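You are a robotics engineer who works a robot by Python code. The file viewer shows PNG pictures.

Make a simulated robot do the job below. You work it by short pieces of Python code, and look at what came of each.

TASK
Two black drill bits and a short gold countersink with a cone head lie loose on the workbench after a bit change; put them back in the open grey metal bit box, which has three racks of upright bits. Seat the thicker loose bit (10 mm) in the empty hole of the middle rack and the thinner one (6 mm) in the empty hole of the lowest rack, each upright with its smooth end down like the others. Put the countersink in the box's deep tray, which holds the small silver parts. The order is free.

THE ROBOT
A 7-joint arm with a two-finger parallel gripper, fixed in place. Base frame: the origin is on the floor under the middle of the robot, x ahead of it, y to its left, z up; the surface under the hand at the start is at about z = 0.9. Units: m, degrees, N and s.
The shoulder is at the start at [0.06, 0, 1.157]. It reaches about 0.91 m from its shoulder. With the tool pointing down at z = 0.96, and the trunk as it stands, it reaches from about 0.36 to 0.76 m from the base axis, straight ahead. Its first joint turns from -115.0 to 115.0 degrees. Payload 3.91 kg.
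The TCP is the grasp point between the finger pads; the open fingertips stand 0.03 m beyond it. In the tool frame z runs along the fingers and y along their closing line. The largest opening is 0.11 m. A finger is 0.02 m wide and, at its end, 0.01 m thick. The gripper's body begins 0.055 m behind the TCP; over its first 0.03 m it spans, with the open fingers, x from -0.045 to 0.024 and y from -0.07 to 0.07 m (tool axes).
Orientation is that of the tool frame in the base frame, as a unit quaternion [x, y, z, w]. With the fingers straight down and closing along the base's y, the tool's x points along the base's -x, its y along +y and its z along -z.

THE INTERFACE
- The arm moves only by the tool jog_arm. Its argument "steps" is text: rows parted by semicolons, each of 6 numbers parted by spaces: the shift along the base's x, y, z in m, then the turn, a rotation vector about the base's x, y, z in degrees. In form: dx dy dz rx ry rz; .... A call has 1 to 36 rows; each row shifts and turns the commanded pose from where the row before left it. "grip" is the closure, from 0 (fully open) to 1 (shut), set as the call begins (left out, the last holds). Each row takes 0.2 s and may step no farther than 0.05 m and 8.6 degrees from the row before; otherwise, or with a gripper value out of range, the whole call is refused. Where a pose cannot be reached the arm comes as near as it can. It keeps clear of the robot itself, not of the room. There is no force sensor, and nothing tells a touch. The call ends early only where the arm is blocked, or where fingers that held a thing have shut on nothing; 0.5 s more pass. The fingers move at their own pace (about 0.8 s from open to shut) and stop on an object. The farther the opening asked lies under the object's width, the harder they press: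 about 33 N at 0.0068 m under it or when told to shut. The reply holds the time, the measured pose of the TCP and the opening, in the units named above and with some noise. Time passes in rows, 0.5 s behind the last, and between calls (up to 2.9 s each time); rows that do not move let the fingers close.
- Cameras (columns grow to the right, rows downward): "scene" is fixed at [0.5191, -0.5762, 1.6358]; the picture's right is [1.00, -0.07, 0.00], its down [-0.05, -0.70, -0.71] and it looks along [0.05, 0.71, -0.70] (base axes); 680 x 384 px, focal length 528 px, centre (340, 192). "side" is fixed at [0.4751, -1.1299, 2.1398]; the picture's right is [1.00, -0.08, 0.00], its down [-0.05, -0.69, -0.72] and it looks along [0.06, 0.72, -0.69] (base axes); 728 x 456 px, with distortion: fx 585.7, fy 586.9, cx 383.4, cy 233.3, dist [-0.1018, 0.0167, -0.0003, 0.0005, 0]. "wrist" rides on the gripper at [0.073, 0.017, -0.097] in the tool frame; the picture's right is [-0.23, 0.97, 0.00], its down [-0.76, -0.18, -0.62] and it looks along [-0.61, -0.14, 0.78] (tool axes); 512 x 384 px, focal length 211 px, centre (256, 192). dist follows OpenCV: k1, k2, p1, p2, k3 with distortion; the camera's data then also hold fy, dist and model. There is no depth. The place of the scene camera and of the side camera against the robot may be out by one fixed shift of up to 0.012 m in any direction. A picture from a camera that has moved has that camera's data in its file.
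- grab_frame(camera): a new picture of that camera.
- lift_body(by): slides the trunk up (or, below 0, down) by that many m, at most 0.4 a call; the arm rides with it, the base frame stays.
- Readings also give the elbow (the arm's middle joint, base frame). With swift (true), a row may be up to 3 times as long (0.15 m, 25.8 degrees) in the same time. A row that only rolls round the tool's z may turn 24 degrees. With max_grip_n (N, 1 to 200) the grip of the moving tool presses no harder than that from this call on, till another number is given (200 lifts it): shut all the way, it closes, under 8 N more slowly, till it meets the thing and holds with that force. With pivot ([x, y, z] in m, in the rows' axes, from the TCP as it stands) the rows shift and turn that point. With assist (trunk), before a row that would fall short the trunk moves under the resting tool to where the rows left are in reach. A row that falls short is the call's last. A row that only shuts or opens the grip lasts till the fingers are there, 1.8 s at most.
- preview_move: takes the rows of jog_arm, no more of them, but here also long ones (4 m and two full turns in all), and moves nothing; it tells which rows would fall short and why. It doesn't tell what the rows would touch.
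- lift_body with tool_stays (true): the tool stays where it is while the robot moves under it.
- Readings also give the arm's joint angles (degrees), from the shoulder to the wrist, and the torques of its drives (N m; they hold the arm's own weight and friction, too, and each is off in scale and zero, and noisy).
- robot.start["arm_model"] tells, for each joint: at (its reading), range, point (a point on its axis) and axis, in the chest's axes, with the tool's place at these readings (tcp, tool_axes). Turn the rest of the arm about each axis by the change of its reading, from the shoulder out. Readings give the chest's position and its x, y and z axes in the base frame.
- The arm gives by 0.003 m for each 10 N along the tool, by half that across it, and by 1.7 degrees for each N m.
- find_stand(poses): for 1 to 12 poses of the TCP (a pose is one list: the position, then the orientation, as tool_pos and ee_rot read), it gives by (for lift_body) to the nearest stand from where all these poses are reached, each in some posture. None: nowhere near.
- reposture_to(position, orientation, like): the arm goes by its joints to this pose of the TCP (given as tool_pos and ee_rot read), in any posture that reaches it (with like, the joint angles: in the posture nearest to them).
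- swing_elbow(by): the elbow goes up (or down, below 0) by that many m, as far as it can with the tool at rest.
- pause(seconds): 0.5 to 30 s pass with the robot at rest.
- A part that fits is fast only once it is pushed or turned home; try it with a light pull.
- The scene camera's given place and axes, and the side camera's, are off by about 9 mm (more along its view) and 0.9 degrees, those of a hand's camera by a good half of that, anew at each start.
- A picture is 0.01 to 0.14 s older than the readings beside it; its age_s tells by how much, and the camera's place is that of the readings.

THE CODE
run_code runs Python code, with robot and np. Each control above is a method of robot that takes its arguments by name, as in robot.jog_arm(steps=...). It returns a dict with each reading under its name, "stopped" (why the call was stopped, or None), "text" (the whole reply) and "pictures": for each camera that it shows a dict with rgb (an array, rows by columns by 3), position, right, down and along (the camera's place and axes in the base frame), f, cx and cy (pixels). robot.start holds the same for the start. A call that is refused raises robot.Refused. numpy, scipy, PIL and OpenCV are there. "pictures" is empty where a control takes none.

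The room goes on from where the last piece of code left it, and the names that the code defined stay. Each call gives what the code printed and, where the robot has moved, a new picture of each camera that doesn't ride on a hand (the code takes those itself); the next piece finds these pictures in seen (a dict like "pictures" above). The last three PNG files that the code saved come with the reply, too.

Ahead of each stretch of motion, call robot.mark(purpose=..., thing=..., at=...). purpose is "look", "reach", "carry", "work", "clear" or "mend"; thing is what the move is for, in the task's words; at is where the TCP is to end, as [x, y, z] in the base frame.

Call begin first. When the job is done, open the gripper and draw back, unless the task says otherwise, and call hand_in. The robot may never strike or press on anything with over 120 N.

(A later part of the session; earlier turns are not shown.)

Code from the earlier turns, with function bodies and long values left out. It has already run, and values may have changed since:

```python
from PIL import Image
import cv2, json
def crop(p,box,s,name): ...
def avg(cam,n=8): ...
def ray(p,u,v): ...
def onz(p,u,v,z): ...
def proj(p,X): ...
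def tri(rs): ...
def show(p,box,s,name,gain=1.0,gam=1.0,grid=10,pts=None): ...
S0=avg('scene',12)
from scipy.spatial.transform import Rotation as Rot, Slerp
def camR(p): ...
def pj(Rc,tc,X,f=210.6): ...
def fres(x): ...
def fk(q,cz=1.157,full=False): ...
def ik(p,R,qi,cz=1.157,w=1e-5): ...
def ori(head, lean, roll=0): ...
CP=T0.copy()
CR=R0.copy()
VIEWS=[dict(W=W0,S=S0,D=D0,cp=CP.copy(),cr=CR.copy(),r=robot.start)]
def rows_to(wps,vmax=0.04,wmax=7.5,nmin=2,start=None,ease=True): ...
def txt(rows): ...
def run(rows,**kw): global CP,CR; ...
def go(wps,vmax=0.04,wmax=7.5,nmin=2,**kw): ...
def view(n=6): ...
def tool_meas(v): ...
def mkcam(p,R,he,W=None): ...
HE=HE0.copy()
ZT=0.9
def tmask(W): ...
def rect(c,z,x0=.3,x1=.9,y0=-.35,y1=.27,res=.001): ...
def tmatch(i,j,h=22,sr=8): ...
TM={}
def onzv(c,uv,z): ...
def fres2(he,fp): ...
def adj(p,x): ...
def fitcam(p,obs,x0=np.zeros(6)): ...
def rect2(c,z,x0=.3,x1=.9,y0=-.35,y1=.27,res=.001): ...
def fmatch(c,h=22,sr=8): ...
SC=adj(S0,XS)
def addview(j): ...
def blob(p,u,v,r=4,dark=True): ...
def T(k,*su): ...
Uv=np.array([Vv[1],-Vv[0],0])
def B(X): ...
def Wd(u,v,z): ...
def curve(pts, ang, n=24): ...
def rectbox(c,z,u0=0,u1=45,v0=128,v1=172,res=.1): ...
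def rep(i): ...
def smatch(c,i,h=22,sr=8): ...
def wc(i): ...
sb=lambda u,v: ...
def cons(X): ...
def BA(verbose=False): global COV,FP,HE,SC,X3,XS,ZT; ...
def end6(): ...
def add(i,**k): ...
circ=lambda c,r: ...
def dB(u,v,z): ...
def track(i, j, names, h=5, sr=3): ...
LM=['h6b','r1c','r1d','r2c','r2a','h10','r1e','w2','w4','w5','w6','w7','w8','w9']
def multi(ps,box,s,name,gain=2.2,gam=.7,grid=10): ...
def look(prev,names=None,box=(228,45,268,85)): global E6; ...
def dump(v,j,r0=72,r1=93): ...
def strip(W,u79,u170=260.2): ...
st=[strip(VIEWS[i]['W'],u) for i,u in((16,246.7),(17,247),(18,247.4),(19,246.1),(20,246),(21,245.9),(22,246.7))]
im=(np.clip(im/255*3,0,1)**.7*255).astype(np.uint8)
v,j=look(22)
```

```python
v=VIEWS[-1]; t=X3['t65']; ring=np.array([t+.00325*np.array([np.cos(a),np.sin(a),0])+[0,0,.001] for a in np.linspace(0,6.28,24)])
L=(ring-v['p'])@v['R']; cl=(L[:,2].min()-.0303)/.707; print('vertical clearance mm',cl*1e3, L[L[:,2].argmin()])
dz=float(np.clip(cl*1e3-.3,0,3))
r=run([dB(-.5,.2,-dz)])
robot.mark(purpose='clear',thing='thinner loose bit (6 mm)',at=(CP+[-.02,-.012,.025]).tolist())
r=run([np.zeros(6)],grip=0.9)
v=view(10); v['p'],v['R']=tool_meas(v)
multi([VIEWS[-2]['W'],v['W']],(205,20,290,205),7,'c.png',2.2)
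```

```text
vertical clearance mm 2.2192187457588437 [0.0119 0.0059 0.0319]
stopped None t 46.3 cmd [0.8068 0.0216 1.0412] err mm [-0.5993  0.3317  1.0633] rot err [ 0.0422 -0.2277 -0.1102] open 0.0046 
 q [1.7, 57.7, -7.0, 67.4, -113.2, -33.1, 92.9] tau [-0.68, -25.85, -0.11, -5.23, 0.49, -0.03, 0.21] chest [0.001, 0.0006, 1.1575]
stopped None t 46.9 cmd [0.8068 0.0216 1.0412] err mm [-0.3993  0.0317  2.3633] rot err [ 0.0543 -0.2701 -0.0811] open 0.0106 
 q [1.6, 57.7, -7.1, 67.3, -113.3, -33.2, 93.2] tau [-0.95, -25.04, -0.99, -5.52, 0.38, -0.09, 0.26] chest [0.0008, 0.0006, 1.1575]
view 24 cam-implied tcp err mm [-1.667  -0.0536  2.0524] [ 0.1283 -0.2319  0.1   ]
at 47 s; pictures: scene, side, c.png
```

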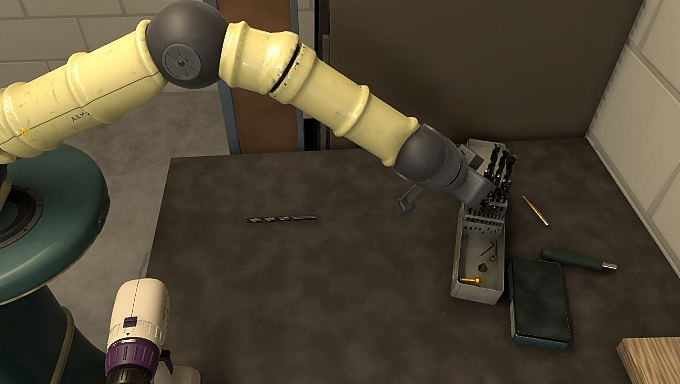

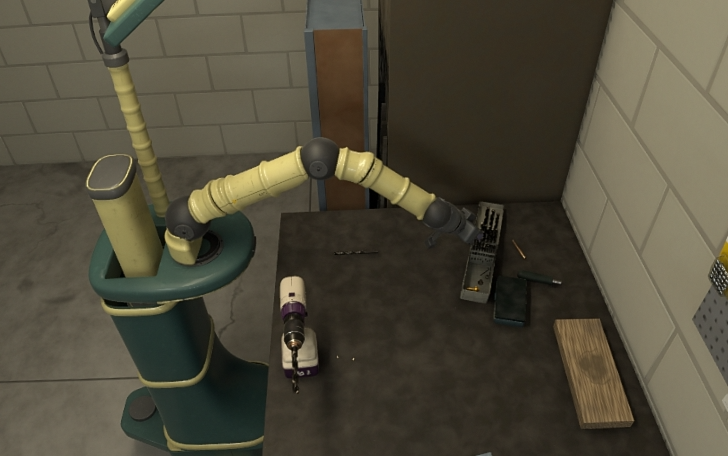

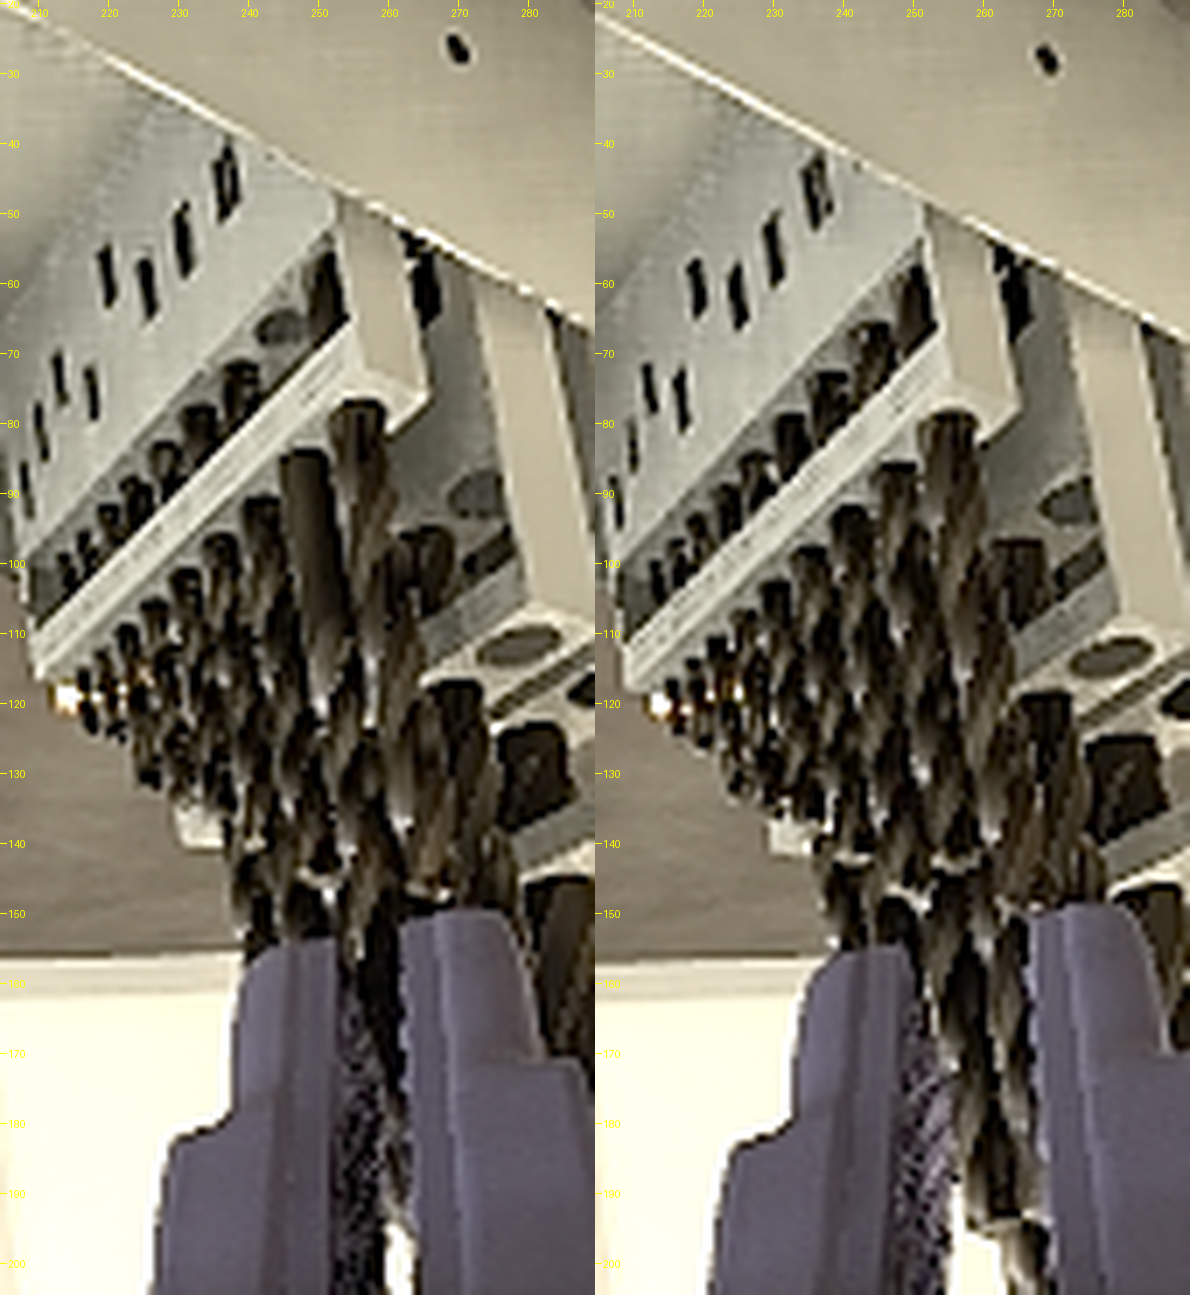

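```python
track(23,24,[k for k in LM if k not in('h6b','w2')]); BA()
def zon(c,u,v,X):
    o,d=ray(c,u,v); t=(X-o)[:2]@d[:2]/(d[:2]@d[:2]); return B(o+t*d)
print('top 6.0',zon(wc(24),256,143,X3['h6']),'top 5.5',zon(wc(24),248,147,Wd(28.8,138.8,0)),'top 6.5',zon(wc(24),264,149,Wd(11.7,138.8,0)),'top 5.0',zon(wc(24),241,142.5,Wd(36.8,138.8,0)))
B10=[onzv(wc(1),[265.3,22.5],ZT+.005)[0],onzv(wc(1),[306.5,133],ZT+.005)[0]]; print(B10,onzv(wc(11),[[105.5,173],[111,260]],ZT+.005))
d=B10[1]-B10[0]; d/=np.linalg.norm(d); hd=np.degrees(np.arctan2(d[1],d[0])); R10=ori(hd,30,-180)
corner=B10[0]+d*.040; corner[2]=.9000; g10=corner-R10@[-.01,0,.03]; print(hd,g10)
f=np.array([np.cos(np.radians(32)),np.sin(np.radians(32)),0]); up=CP-f*.022+[0,0,.018]
wps=[(up,CR)]+curve([[0,*up],[.3,.70,.02,1.06],[.65,.555,.07,1.03],[.9,.462,.098,.98],[1,*(g10+[0,0,.024])]],[[32,45,0],[22,42,-55],[9,36,-125],[0,30,-174],[hd,30,-180]])
rows=rows_to(wps,vmax=.03,wmax=8.4); print(len(rows))
pv=robot.preview_move(steps=txt(rows+[np.array([0,0,-.024,0,0,0])])); print(pv['text'])
show(VIEWS[24]['W'],(220,110,290,165),16,'a.png',2.2,.7,grid=5)
```

```text
HE [ 0.3448 -0.2103  0.0107] [ 2.5027 -2.3699 -1.7632] ZT 0.9000 cost 459.87905104024014 4439
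top 6.0 [[ 20.9 138.3 105.1]] top 5.5 [[ 29.7 137.7 104.9]] top 6.5 [[ 13.1 137.4 112.7]] top 5.0 [[ 37.4 138.   98.2]]
[array([0.4175, 0.1006, 0.905 ]), array([0.5488, 0.0996, 0.905 ])] [[0.5501 0.0996 0.905 ]
 [0.4696 0.1    0.905 ]]
-0.42875229669173465 [0.4512 0.1004 0.931 ]
21
every row is in reach
at 47 s; pictures: scene, side, a.png
```

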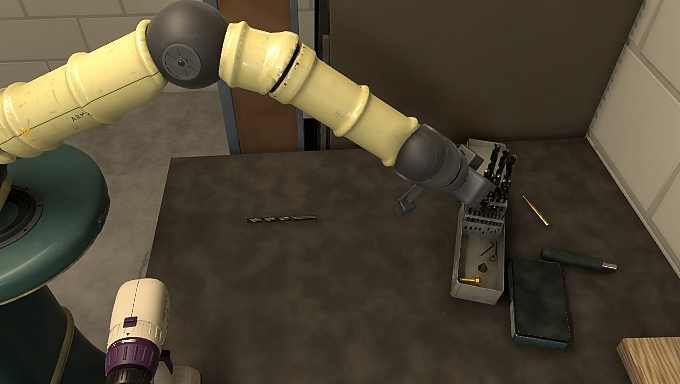

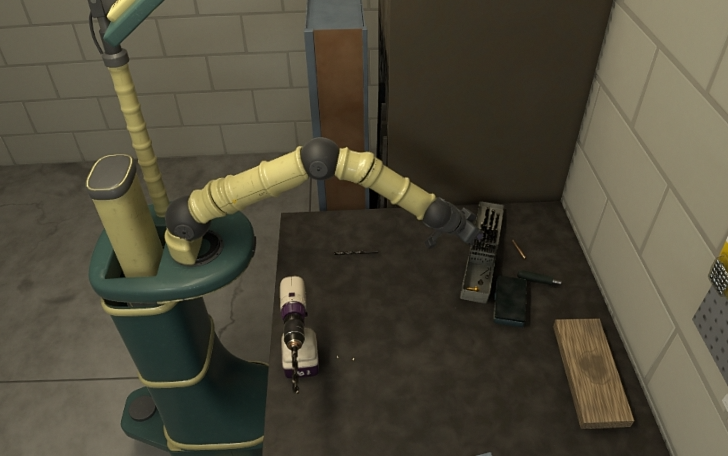

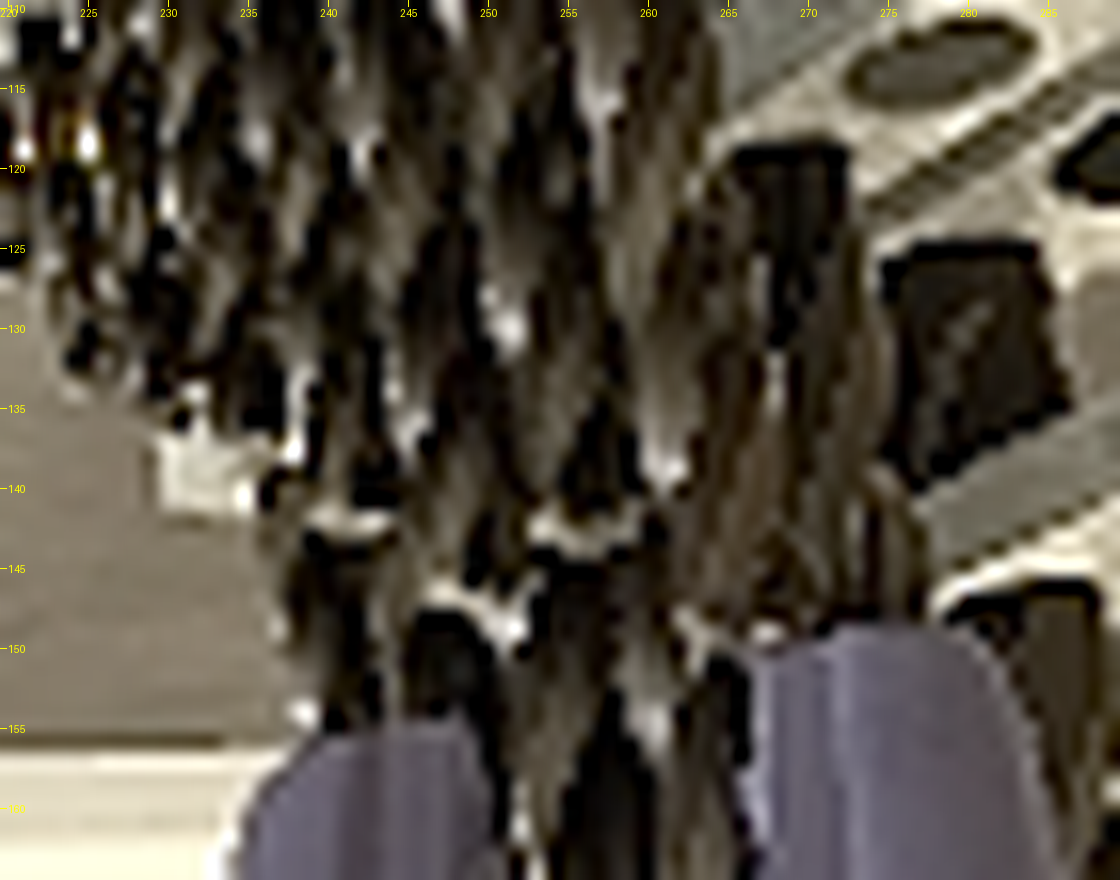

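```python
robot.mark(purpose='reach',thing='thicker loose bit (10 mm)',at=g10.tolist())
r=run(rows,grip=0.79)
v=view(); j=len(VIEWS)-1; v['p'],v['R']=tool_meas(v)
for i in(0,1,2,11):
    m=tmatch(i,j); print(len(m),end=' ')
    if len(m)>3: TM[i,j]=m
BA(); print((v['p']-v['cp'])*1e3)
show(v['W'],(200,20,320,240),5,'b.png',1.8,0.7,pts=proj(wc(j),np.array(B10))); print(proj(wc(j),np.array(B10)))
multi([S0,v['S']],(450,130,530,310),7,'a.png',1.6)
```

```text
stopped None t 51.7 cmd [0.4512 0.1004 0.955 ] err mm [ 0.44   -1.9503  2.6192] rot err [ 0.0296 -0.0179  0.3181] open 0.0226 
 q [0.4, 38.9, 23.0, 142.5, -142.0, 36.0, -23.7] tau [-1.34, -16.21, 0.97, -0.14, -0.09, 0.42, 0.27] chest [0.0007, 0.0013, 1.1561]
view 25 cam-implied tcp err mm [-0.877  -2.0789  2.0245] [0.0069 0.0301 0.2057]
33 36 1 12 HE [ 0.3472 -0.216   0.0181] [ 2.4995 -2.3501 -1.8029] ZT 0.8999 cost 478.5345367309697 4607
[-0.7816 -2.0684  2.7656]
[[271.8936 218.9126]
 [240.865   58.2709]]
at 52 s; pictures: scene, side, b.png, a.png
```

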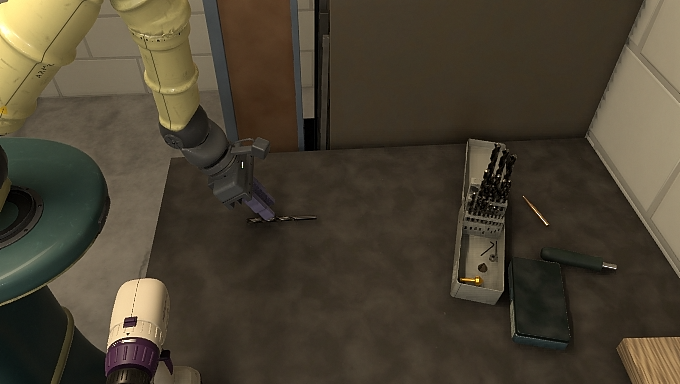

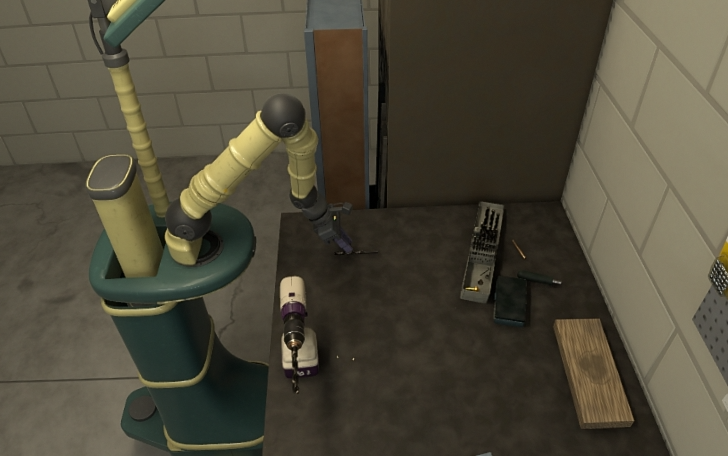

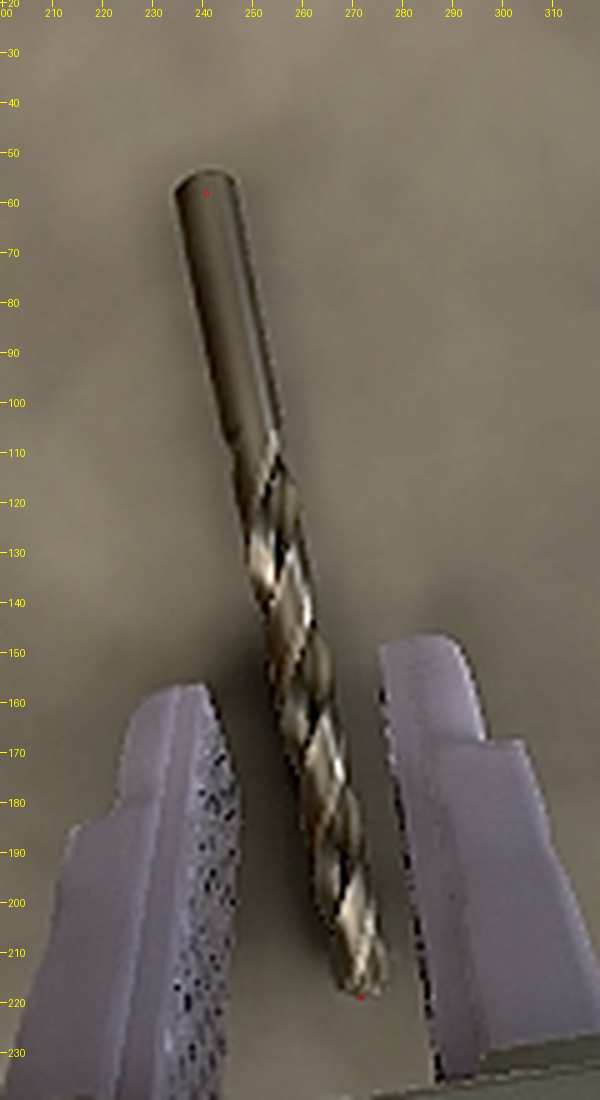

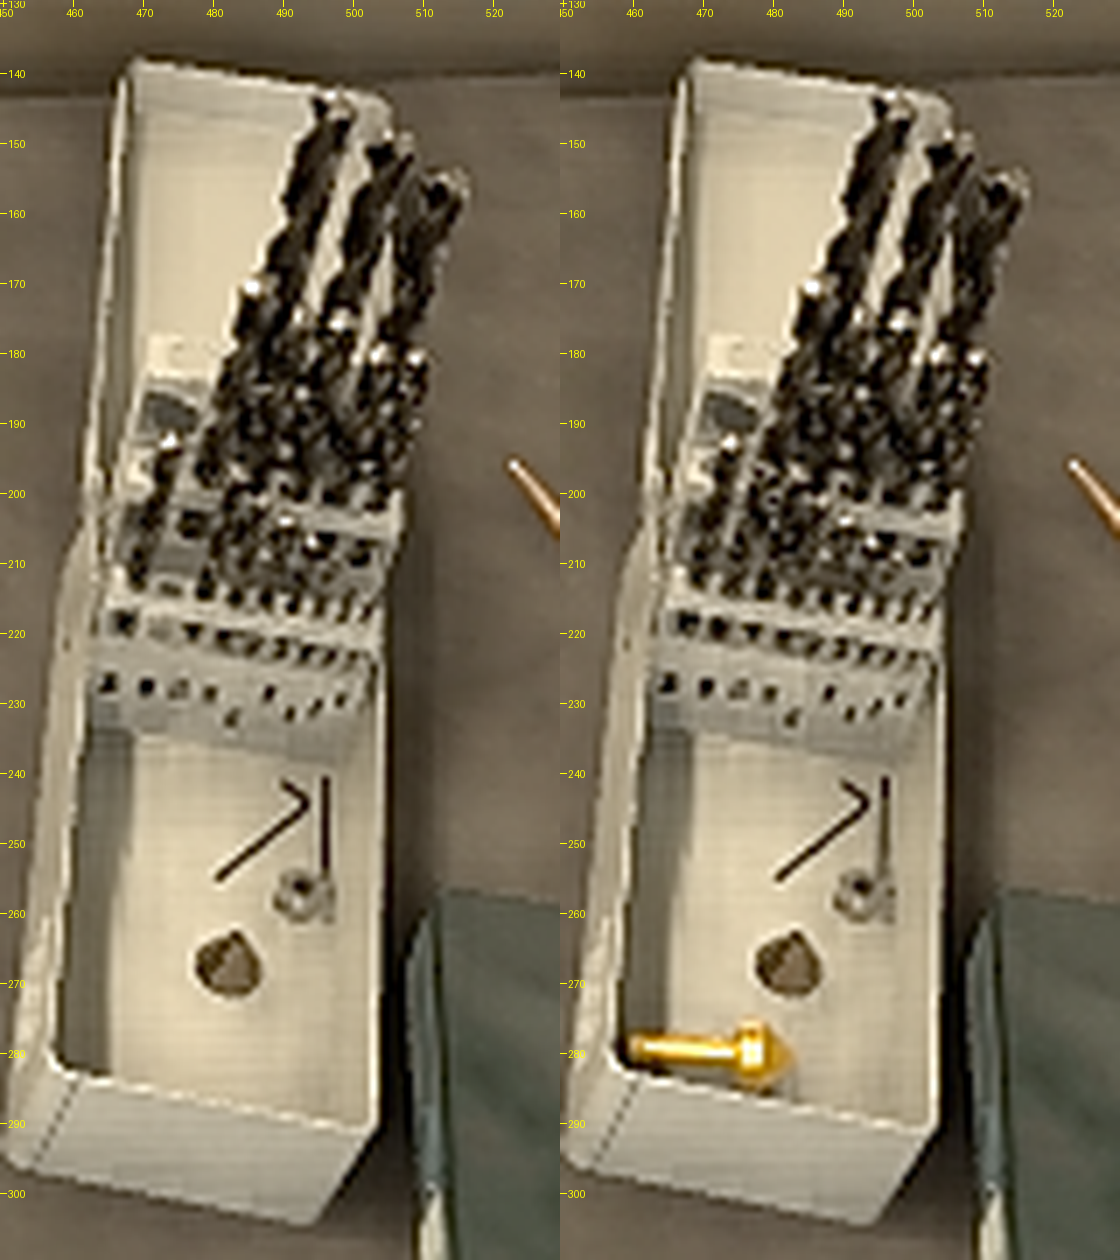

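```python
r=go([(g10+[0,.0012,-.001],CR)],vmax=.010)
v=view(); j=len(VIEWS)-1; v['p'],v['R']=tool_meas(v)
for i in(0,1,25):
    m=tmatch(i,j); print(len(m),end=' ')
    if len(m)>3: TM[i,j]=m
BA(); print((v['p']-v['cp'])*1e3, v['p']+v['R']@[-.01,0,.03],corner)
show(v['W'],(200,10,320,240),5,'b.png',1.8,0.7,pts=proj(wc(j),np.array(B10)))
```

```text
stopped None t 53.0 cmd [0.4512 0.1016 0.93  ] err mm [-1.26   -0.4503  0.8192] rot err [ 0.0889 -0.0182  0.0967] open 0.0226 
 q [-0.9, 44.1, 21.9, 141.8, -145.2, 40.1, -20.6] tau [-0.99, -15.9, 1.35, 0.09, -0.19, 0.56, 0.19] chest [0.001, 0.0, 1.1578]
view 26 cam-implied tcp err mm [-2.0781 -0.6341  0.9699] [0.0547 0.1504 0.0325]
28 28 39 HE [ 0.3523 -0.2171  0.0173] [ 2.5035 -2.3475 -1.8227] ZT 0.8999 cost 497.2321378783792 4803
[-1.0459 -0.4114  1.0334] [0.4565 0.1011 0.9   ] [0.4575 0.1003 0.9   ]
at 53 s; pictures: scene, side, b.png
```

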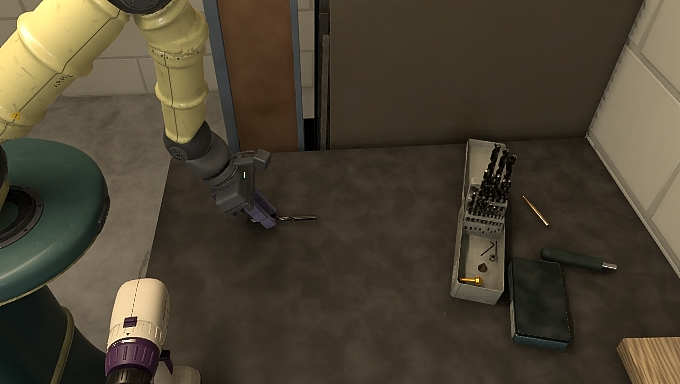

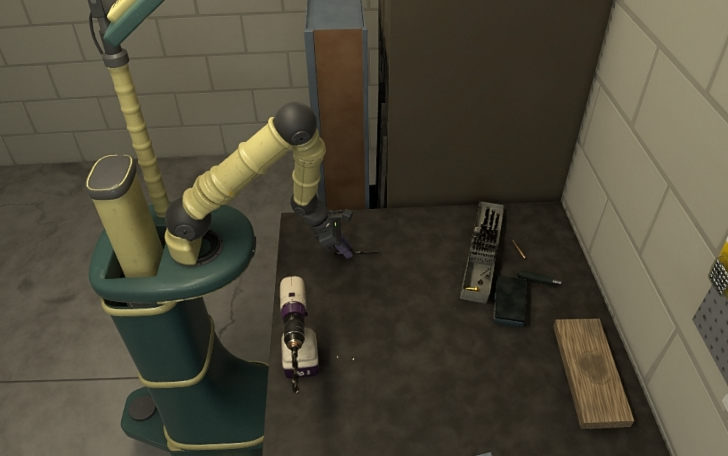

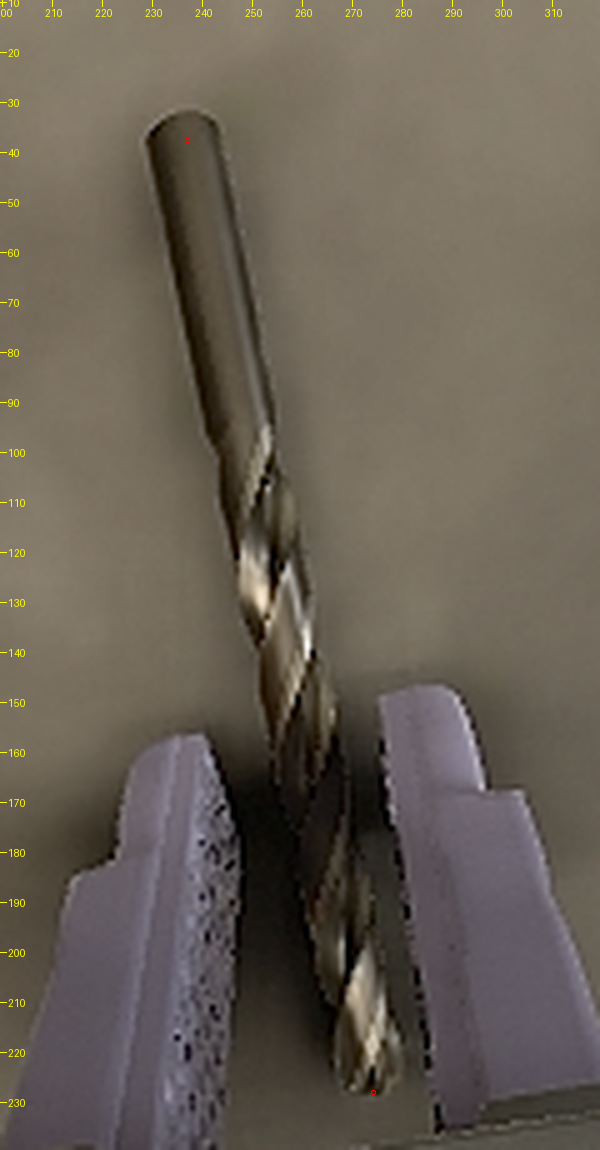

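```python
r=run([np.array([0,-.0008,0,0,0,0])],grip=1.0,max_grip_n=18)
if r['opening']>0.0105: r=run([np.zeros(6)])
v=view(); jg=len(VIEWS)-1; v['p'],v['R']=tool_meas(v)
H10=X3['h10']; Ri=ori(-18,60,0); E10=np.array([.073,0,.0723])
robot.mark(purpose='carry',thing='thicker loose bit (10 mm)',at=(H10-Ri@E10).tolist())
if 0.006<r['opening']<0.0105:
    r=go([(CP+[.002,0,.025],CR)],vmax=.012)
    v=view(); v['p'],v['R']=tool_meas(v)
multi([VIEWS[jg]['W'],v['W']],(215,15,305,240),5,'b.png',1.8)
```

```text
stopped None t 53.9 cmd [0.4512 0.1008 0.93  ] err mm [-1.06   -0.3503  0.1192] rot err [ 0.0889 -0.0182  0.0967] open 0.0087 
 q [-0.8, 44.2, 21.9, 141.8, -145.3, 40.2, -20.6] tau [-0.19, -15.18, 1.09, 0.48, -0.08, 0.42, 0.23] chest [0.001, 0.0001, 1.1579]
view 27 cam-implied tcp err mm [-1.938  -0.3778  0.7445] [-0.011   0.1282  0.0542]
stopped None t 55.7 cmd [0.4532 0.1008 0.955 ] err mm [-1.86    0.4497  1.5192] rot err [ 0.0083  0.0928 -0.0437] open 0.0087 
 q [-1.1, 39.1, 21.7, 142.2, -142.4, 35.7, -22.6] tau [-1.41, -15.6, 1.26, -0.23, -0.15, 0.66, 0.22] chest [0.0012, 0.0001, 1.1579]
view 28 cam-implied tcp err mm [-0.7401 -0.5196  2.1407] [0.0163 0.082  0.0517]
at 56 s; pictures: scene, side, b.png
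```

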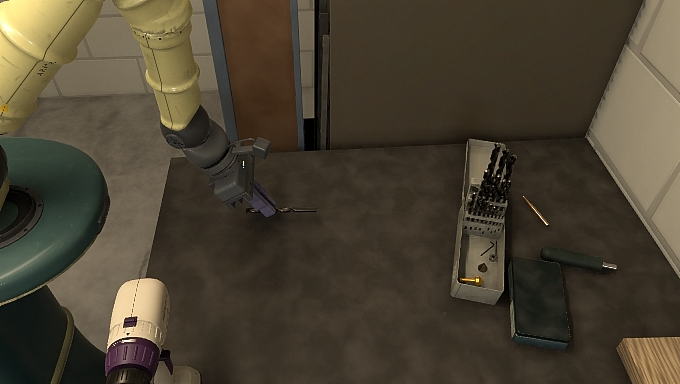

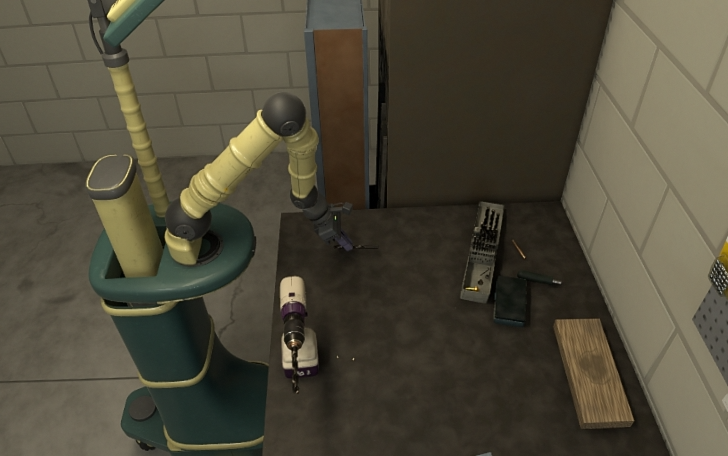

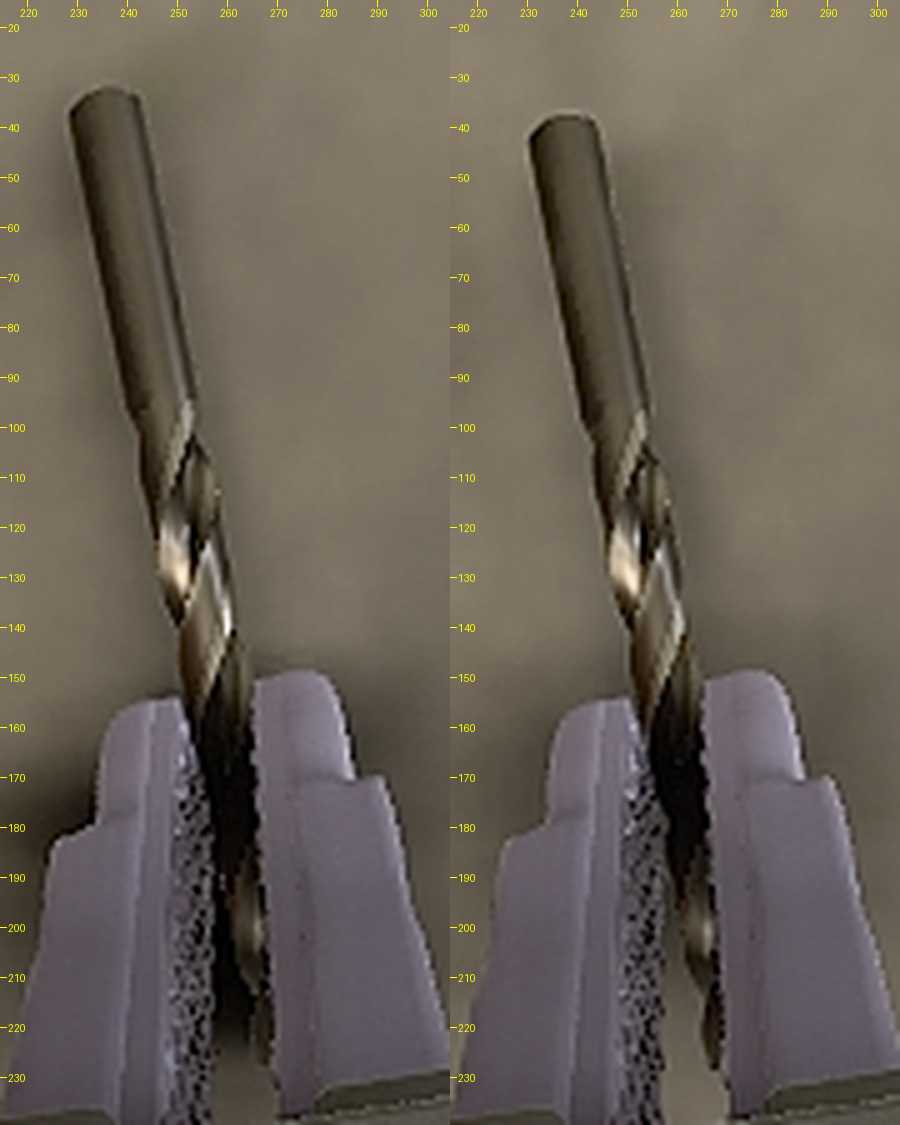

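```python
Wn=avg('wrist',8); Sn=avg('scene',8)
def edges(W,rows):
    g=W['rgbf'].mean(2); o=[]
    for vv in rows:
        u0=int(236+(vv-37)*.185); s=g[vv,u0-14:u0+15]; bg=np.median(np.r_[s[:4],s[-4:]]); k=np.where(s<bg*.8)[0]; o.append((vv,u0-14+k[0]-.5,u0-14+k[-1]+.5))
    return np.array(o)
for W in (VIEWS[27]['W'],VIEWS[28]['W'],Wn):
    e=edges(W,range(46,96)); g=W['rgbf'].mean(2); print(np.polyfit(e[:,0]-70,e[:,1:].mean(1),1),np.polyfit(e[:,0]-70,e[:,2]-e[:,1],1),g[29:42,236:239].mean(1).round(0))
multi([VIEWS[27]['W'],VIEWS[28]['W'],Wn],(215,15,305,240),5,'b.png',1.8)
multi([VIEWS[27]['S'],Sn],(240,190,325,235),8,'a.png',1.8)
```

```text
[  0.197  241.8715] [-0.0033 15.6617] [44. 43. 46. 32. 23. 26. 26. 25. 25. 25. 26. 25. 25.]
[  0.1943 242.5829] [-0.0041 14.8821] [48. 48. 48. 48. 48. 48. 48. 49. 57. 19. 24. 25. 24.]
[  0.1919 242.6241] [-0.0089 14.9645] [48. 47. 47. 47. 47. 48. 47. 49. 57. 19. 24. 24. 24.]
at 56 s; pictures: b.png, a.png
```

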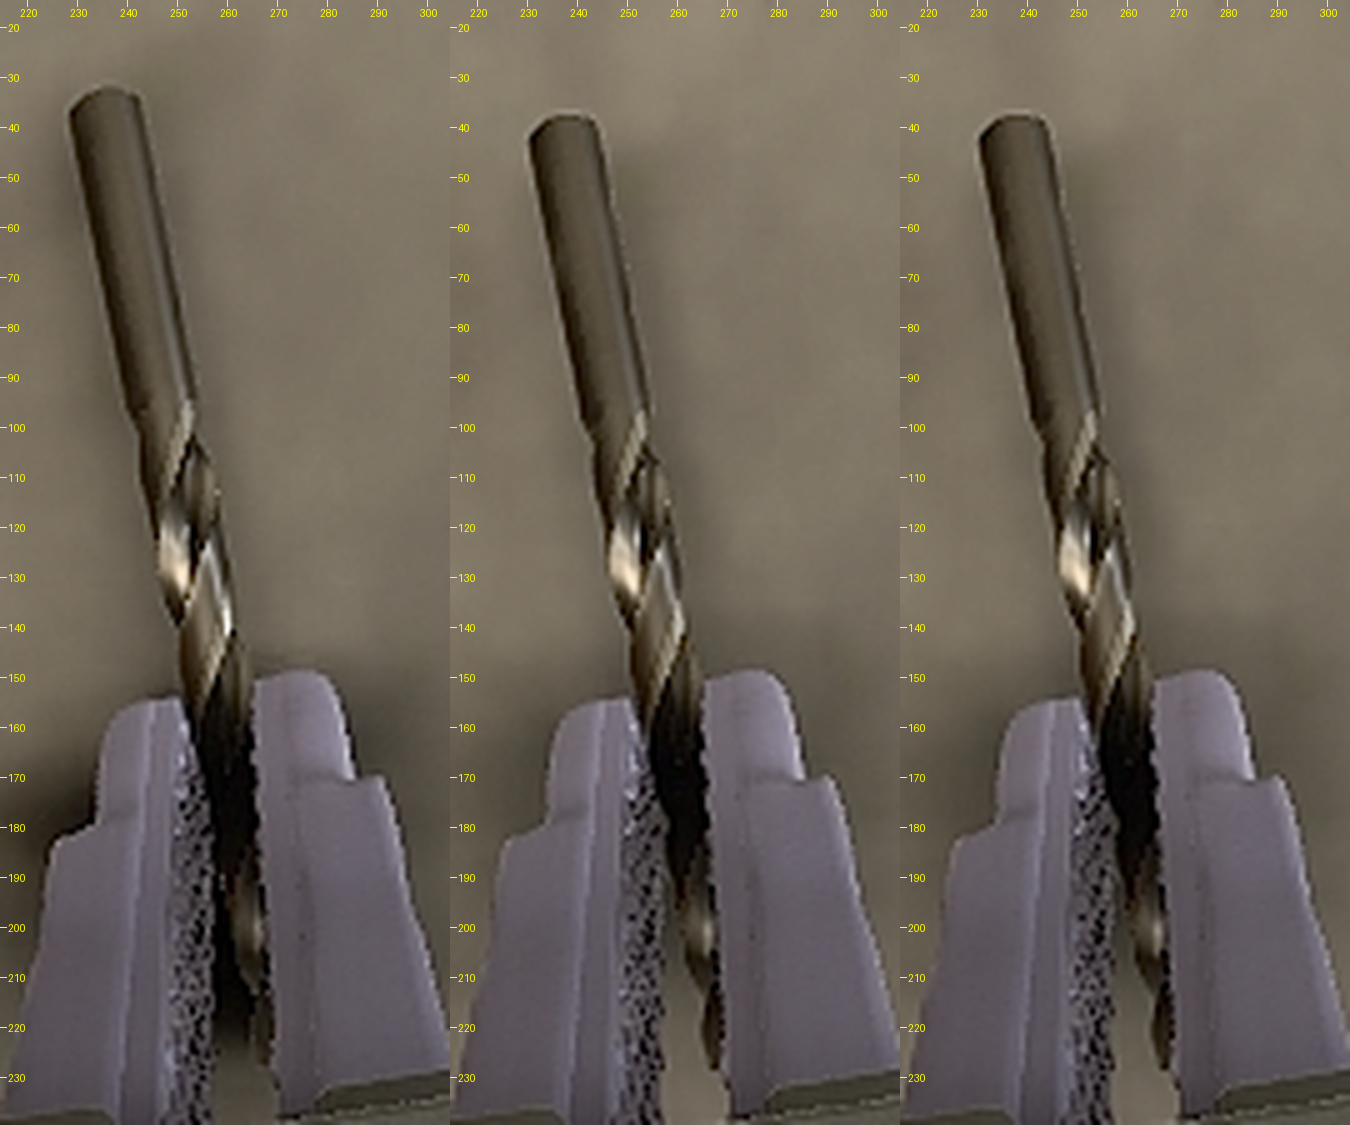

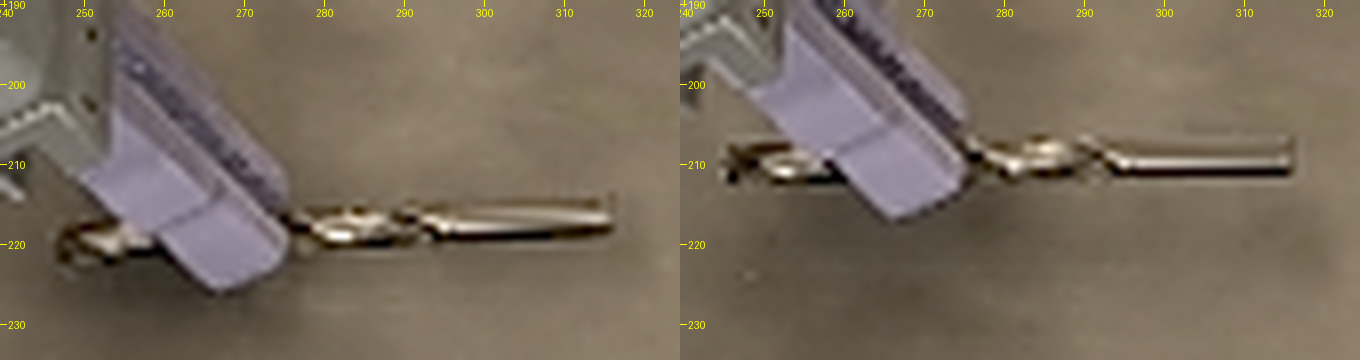

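```python
for j,srcs in((27,(1,26)),(28,(1,25))):
    for i in srcs:
        m=tmatch(i,j)
        if len(m)>3: TM[i,j]=m
BA(); H10=X3['h10']
v=VIEWS[27]; TC=mkcam(np.zeros(3),np.eye(3),HE)
pa=onzv(wc(27),[[241.87+.197*(vv-70),vv] for vv in(36,170)],ZT+.005); A0=v['R'].T@(pa[0]-pa[1]); A0/=np.linalg.norm(A0); E0=v['R'].T@(pa[0]-v['p'])
def sil(E,A,r=.005):
    n1=np.cross(A,[0,1,0]);n1/=np.linalg.norm(n1);n2=np.cross(A,n1); a=np.linspace(0,6.283,60)[:,None]; return proj(TC,E+r*(np.cos(a)*n1+np.sin(a)*n2))
from scipy.optimize import brentq
s=brentq(lambda s:sil(E0+s*A0,A0)[:,1].min()-31.8,-.01,.01); E0=E0+s*A0; print(E0,A0,np.degrees(np.arcsin(A0[2])),v['p']+v['R']@E0)
PV=E0-A0*.090
def bitpose(th): Rr=Rot.from_euler('y',-th,degrees=True).as_matrix(); return PV+Rr@(E0-PV),Rr@A0
th=brentq(lambda t:sil(*bitpose(t))[:,1].min()-37.3,-5,15); E10,A10=bitpose(th); a10=np.degrees(np.arcsin(A10[2])); print(PV,th,E10,a10)
Ri=ori(-18,90-a10,0); pre=H10-Uv*.02+[0,0,.012]-Ri@E10; print(pre)
wps=curve([[0,*CP],[.3,.52,.105,1.025],[.6,.63,.097,1.075],[.85,.735,.08,1.095],[1,*pre]],[[hd,30,-180],[-5,40,-120],[-12,50,-58],[-17,55,-12],[-18,90-a10,0]])
print(np.array([np.r_[B(p+R@E10)[0]] for p,R in wps])[1::2])
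rows=rows_to(wps,vmax=.022,wmax=7.5); print(len(rows))
pv=robot.preview_move(steps=txt(rows+[dB(20,0,-8),dB(0,0,-45)])); print(pv['text'])
```

```text
HE [ 0.3566 -0.2186  0.0177] [ 2.4774 -2.3483 -1.8247] ZT 0.8999 cost 522.8210690242273 5127
[ 0.0732 -0.      0.0719] [0.8663 0.0005 0.4994] 29.963541722090216 [0.5496 0.1    0.9049]
[-0.0048 -0.0001  0.027 ] 4.021500738010983 [ 0.0698 -0.      0.0773] 33.98504172214522
[0.784  0.0705 1.0935]
[[-242.9  102.5   47.8]
 [-226.5   88.    67.7]
 [-212.6   75.5   82.2]
 [-200.4   67.    91.4]
 [-186.2   64.2   96.7]
 [-169.    68.5   98.5]
 [-149.1   79.9   97.5]
 [-125.5   96.9   95.3]
 [ -95.5  117.8   94.7]
 [ -63.   137.2   95. ]
 [ -33.4  151.    93.9]
 [  -6.6  160.5   92.4]]
28
every row is in reach
at 56 s; pictures: scene, side
```

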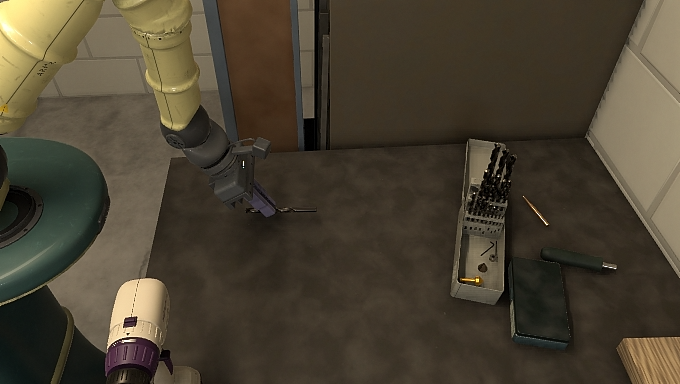

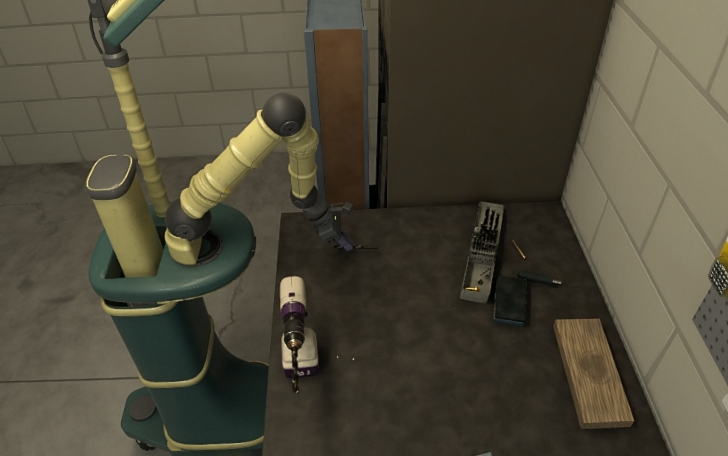

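```python
r=run(rows)
v=view(12); j=len(VIEWS)-1; v['p'],v['R']=tool_meas(v)
show(v['W'],(170,0,310,110),8,'a.png',1.4,0.8,grid=5,pts=proj(wc(j),np.array(list(X3.values()))))
print({k:proj(wc(j),X3[k])[0].round(1).tolist() for k in X3})
multi([Wn,v['W']],(215,15,305,240),5,'b.png',1.8)
show(v['S'],(445,135,505,215),12,'c.png',1.6,.7,grid=5,pts=proj(SC,np.array([v['p']+v['R']@(E10-A10*s) for s in(0,.02,.04,.133)])))
```

```text
stopped None t 62.0 cmd [0.784  0.0705 1.0935] err mm [ 1.7617 -0.5611  0.0732] rot err [0.1608 0.1106 0.0977] open 0.0088 
 q [15.1, 59.2, 50.5, 82.5, -116.0, 53.4, 102.5] tau [-0.96, -23.72, 4.84, -3.25, -0.93, 0.1, 0.26] chest [0.0013, 0.0, 1.1578]
view 29 cam-implied tcp err mm [-0.4259 -0.6297  1.6065] [-0.0595 -0.0875  0.1856]
{'rivet': [208.0, -55.5], 'ribA': [41.8, -11.3], 'ribB': [84.0, -27.1], 'ribC': [51.4, 19.2], 'ribD': [91.8, 4.8], 'collar': [169.5, 29.1], 'screw': [162.8, 22.9], 'h6': [211.2, 29.1], 'h6b': [207.1, 8.4], 'r1c': [211.0, 14.1], 'r1d': [197.4, 10.2], 't65': [218.4, 89.9], 'spk': [0.9, -97.5], 'r2c': [246.3, 32.4], 'r2a': [229.3, 37.2], 'h10': [239.8, 41.1], 'r1e': [223.5, 63.8], 'r2e': [245.2, 78.0], 'w9': [217.4, 38.0], 'w8': [215.3, 29.4], 'w2': [197.9, -10.1], 'w4': [205.3, 6.9], 'w5': [206.5, 5.0], 'w6': [211.6, 22.5], 'w7': [212.5, 20.6]}
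at 62 s; pictures: scene, side, a.png, b.png, c.png
```

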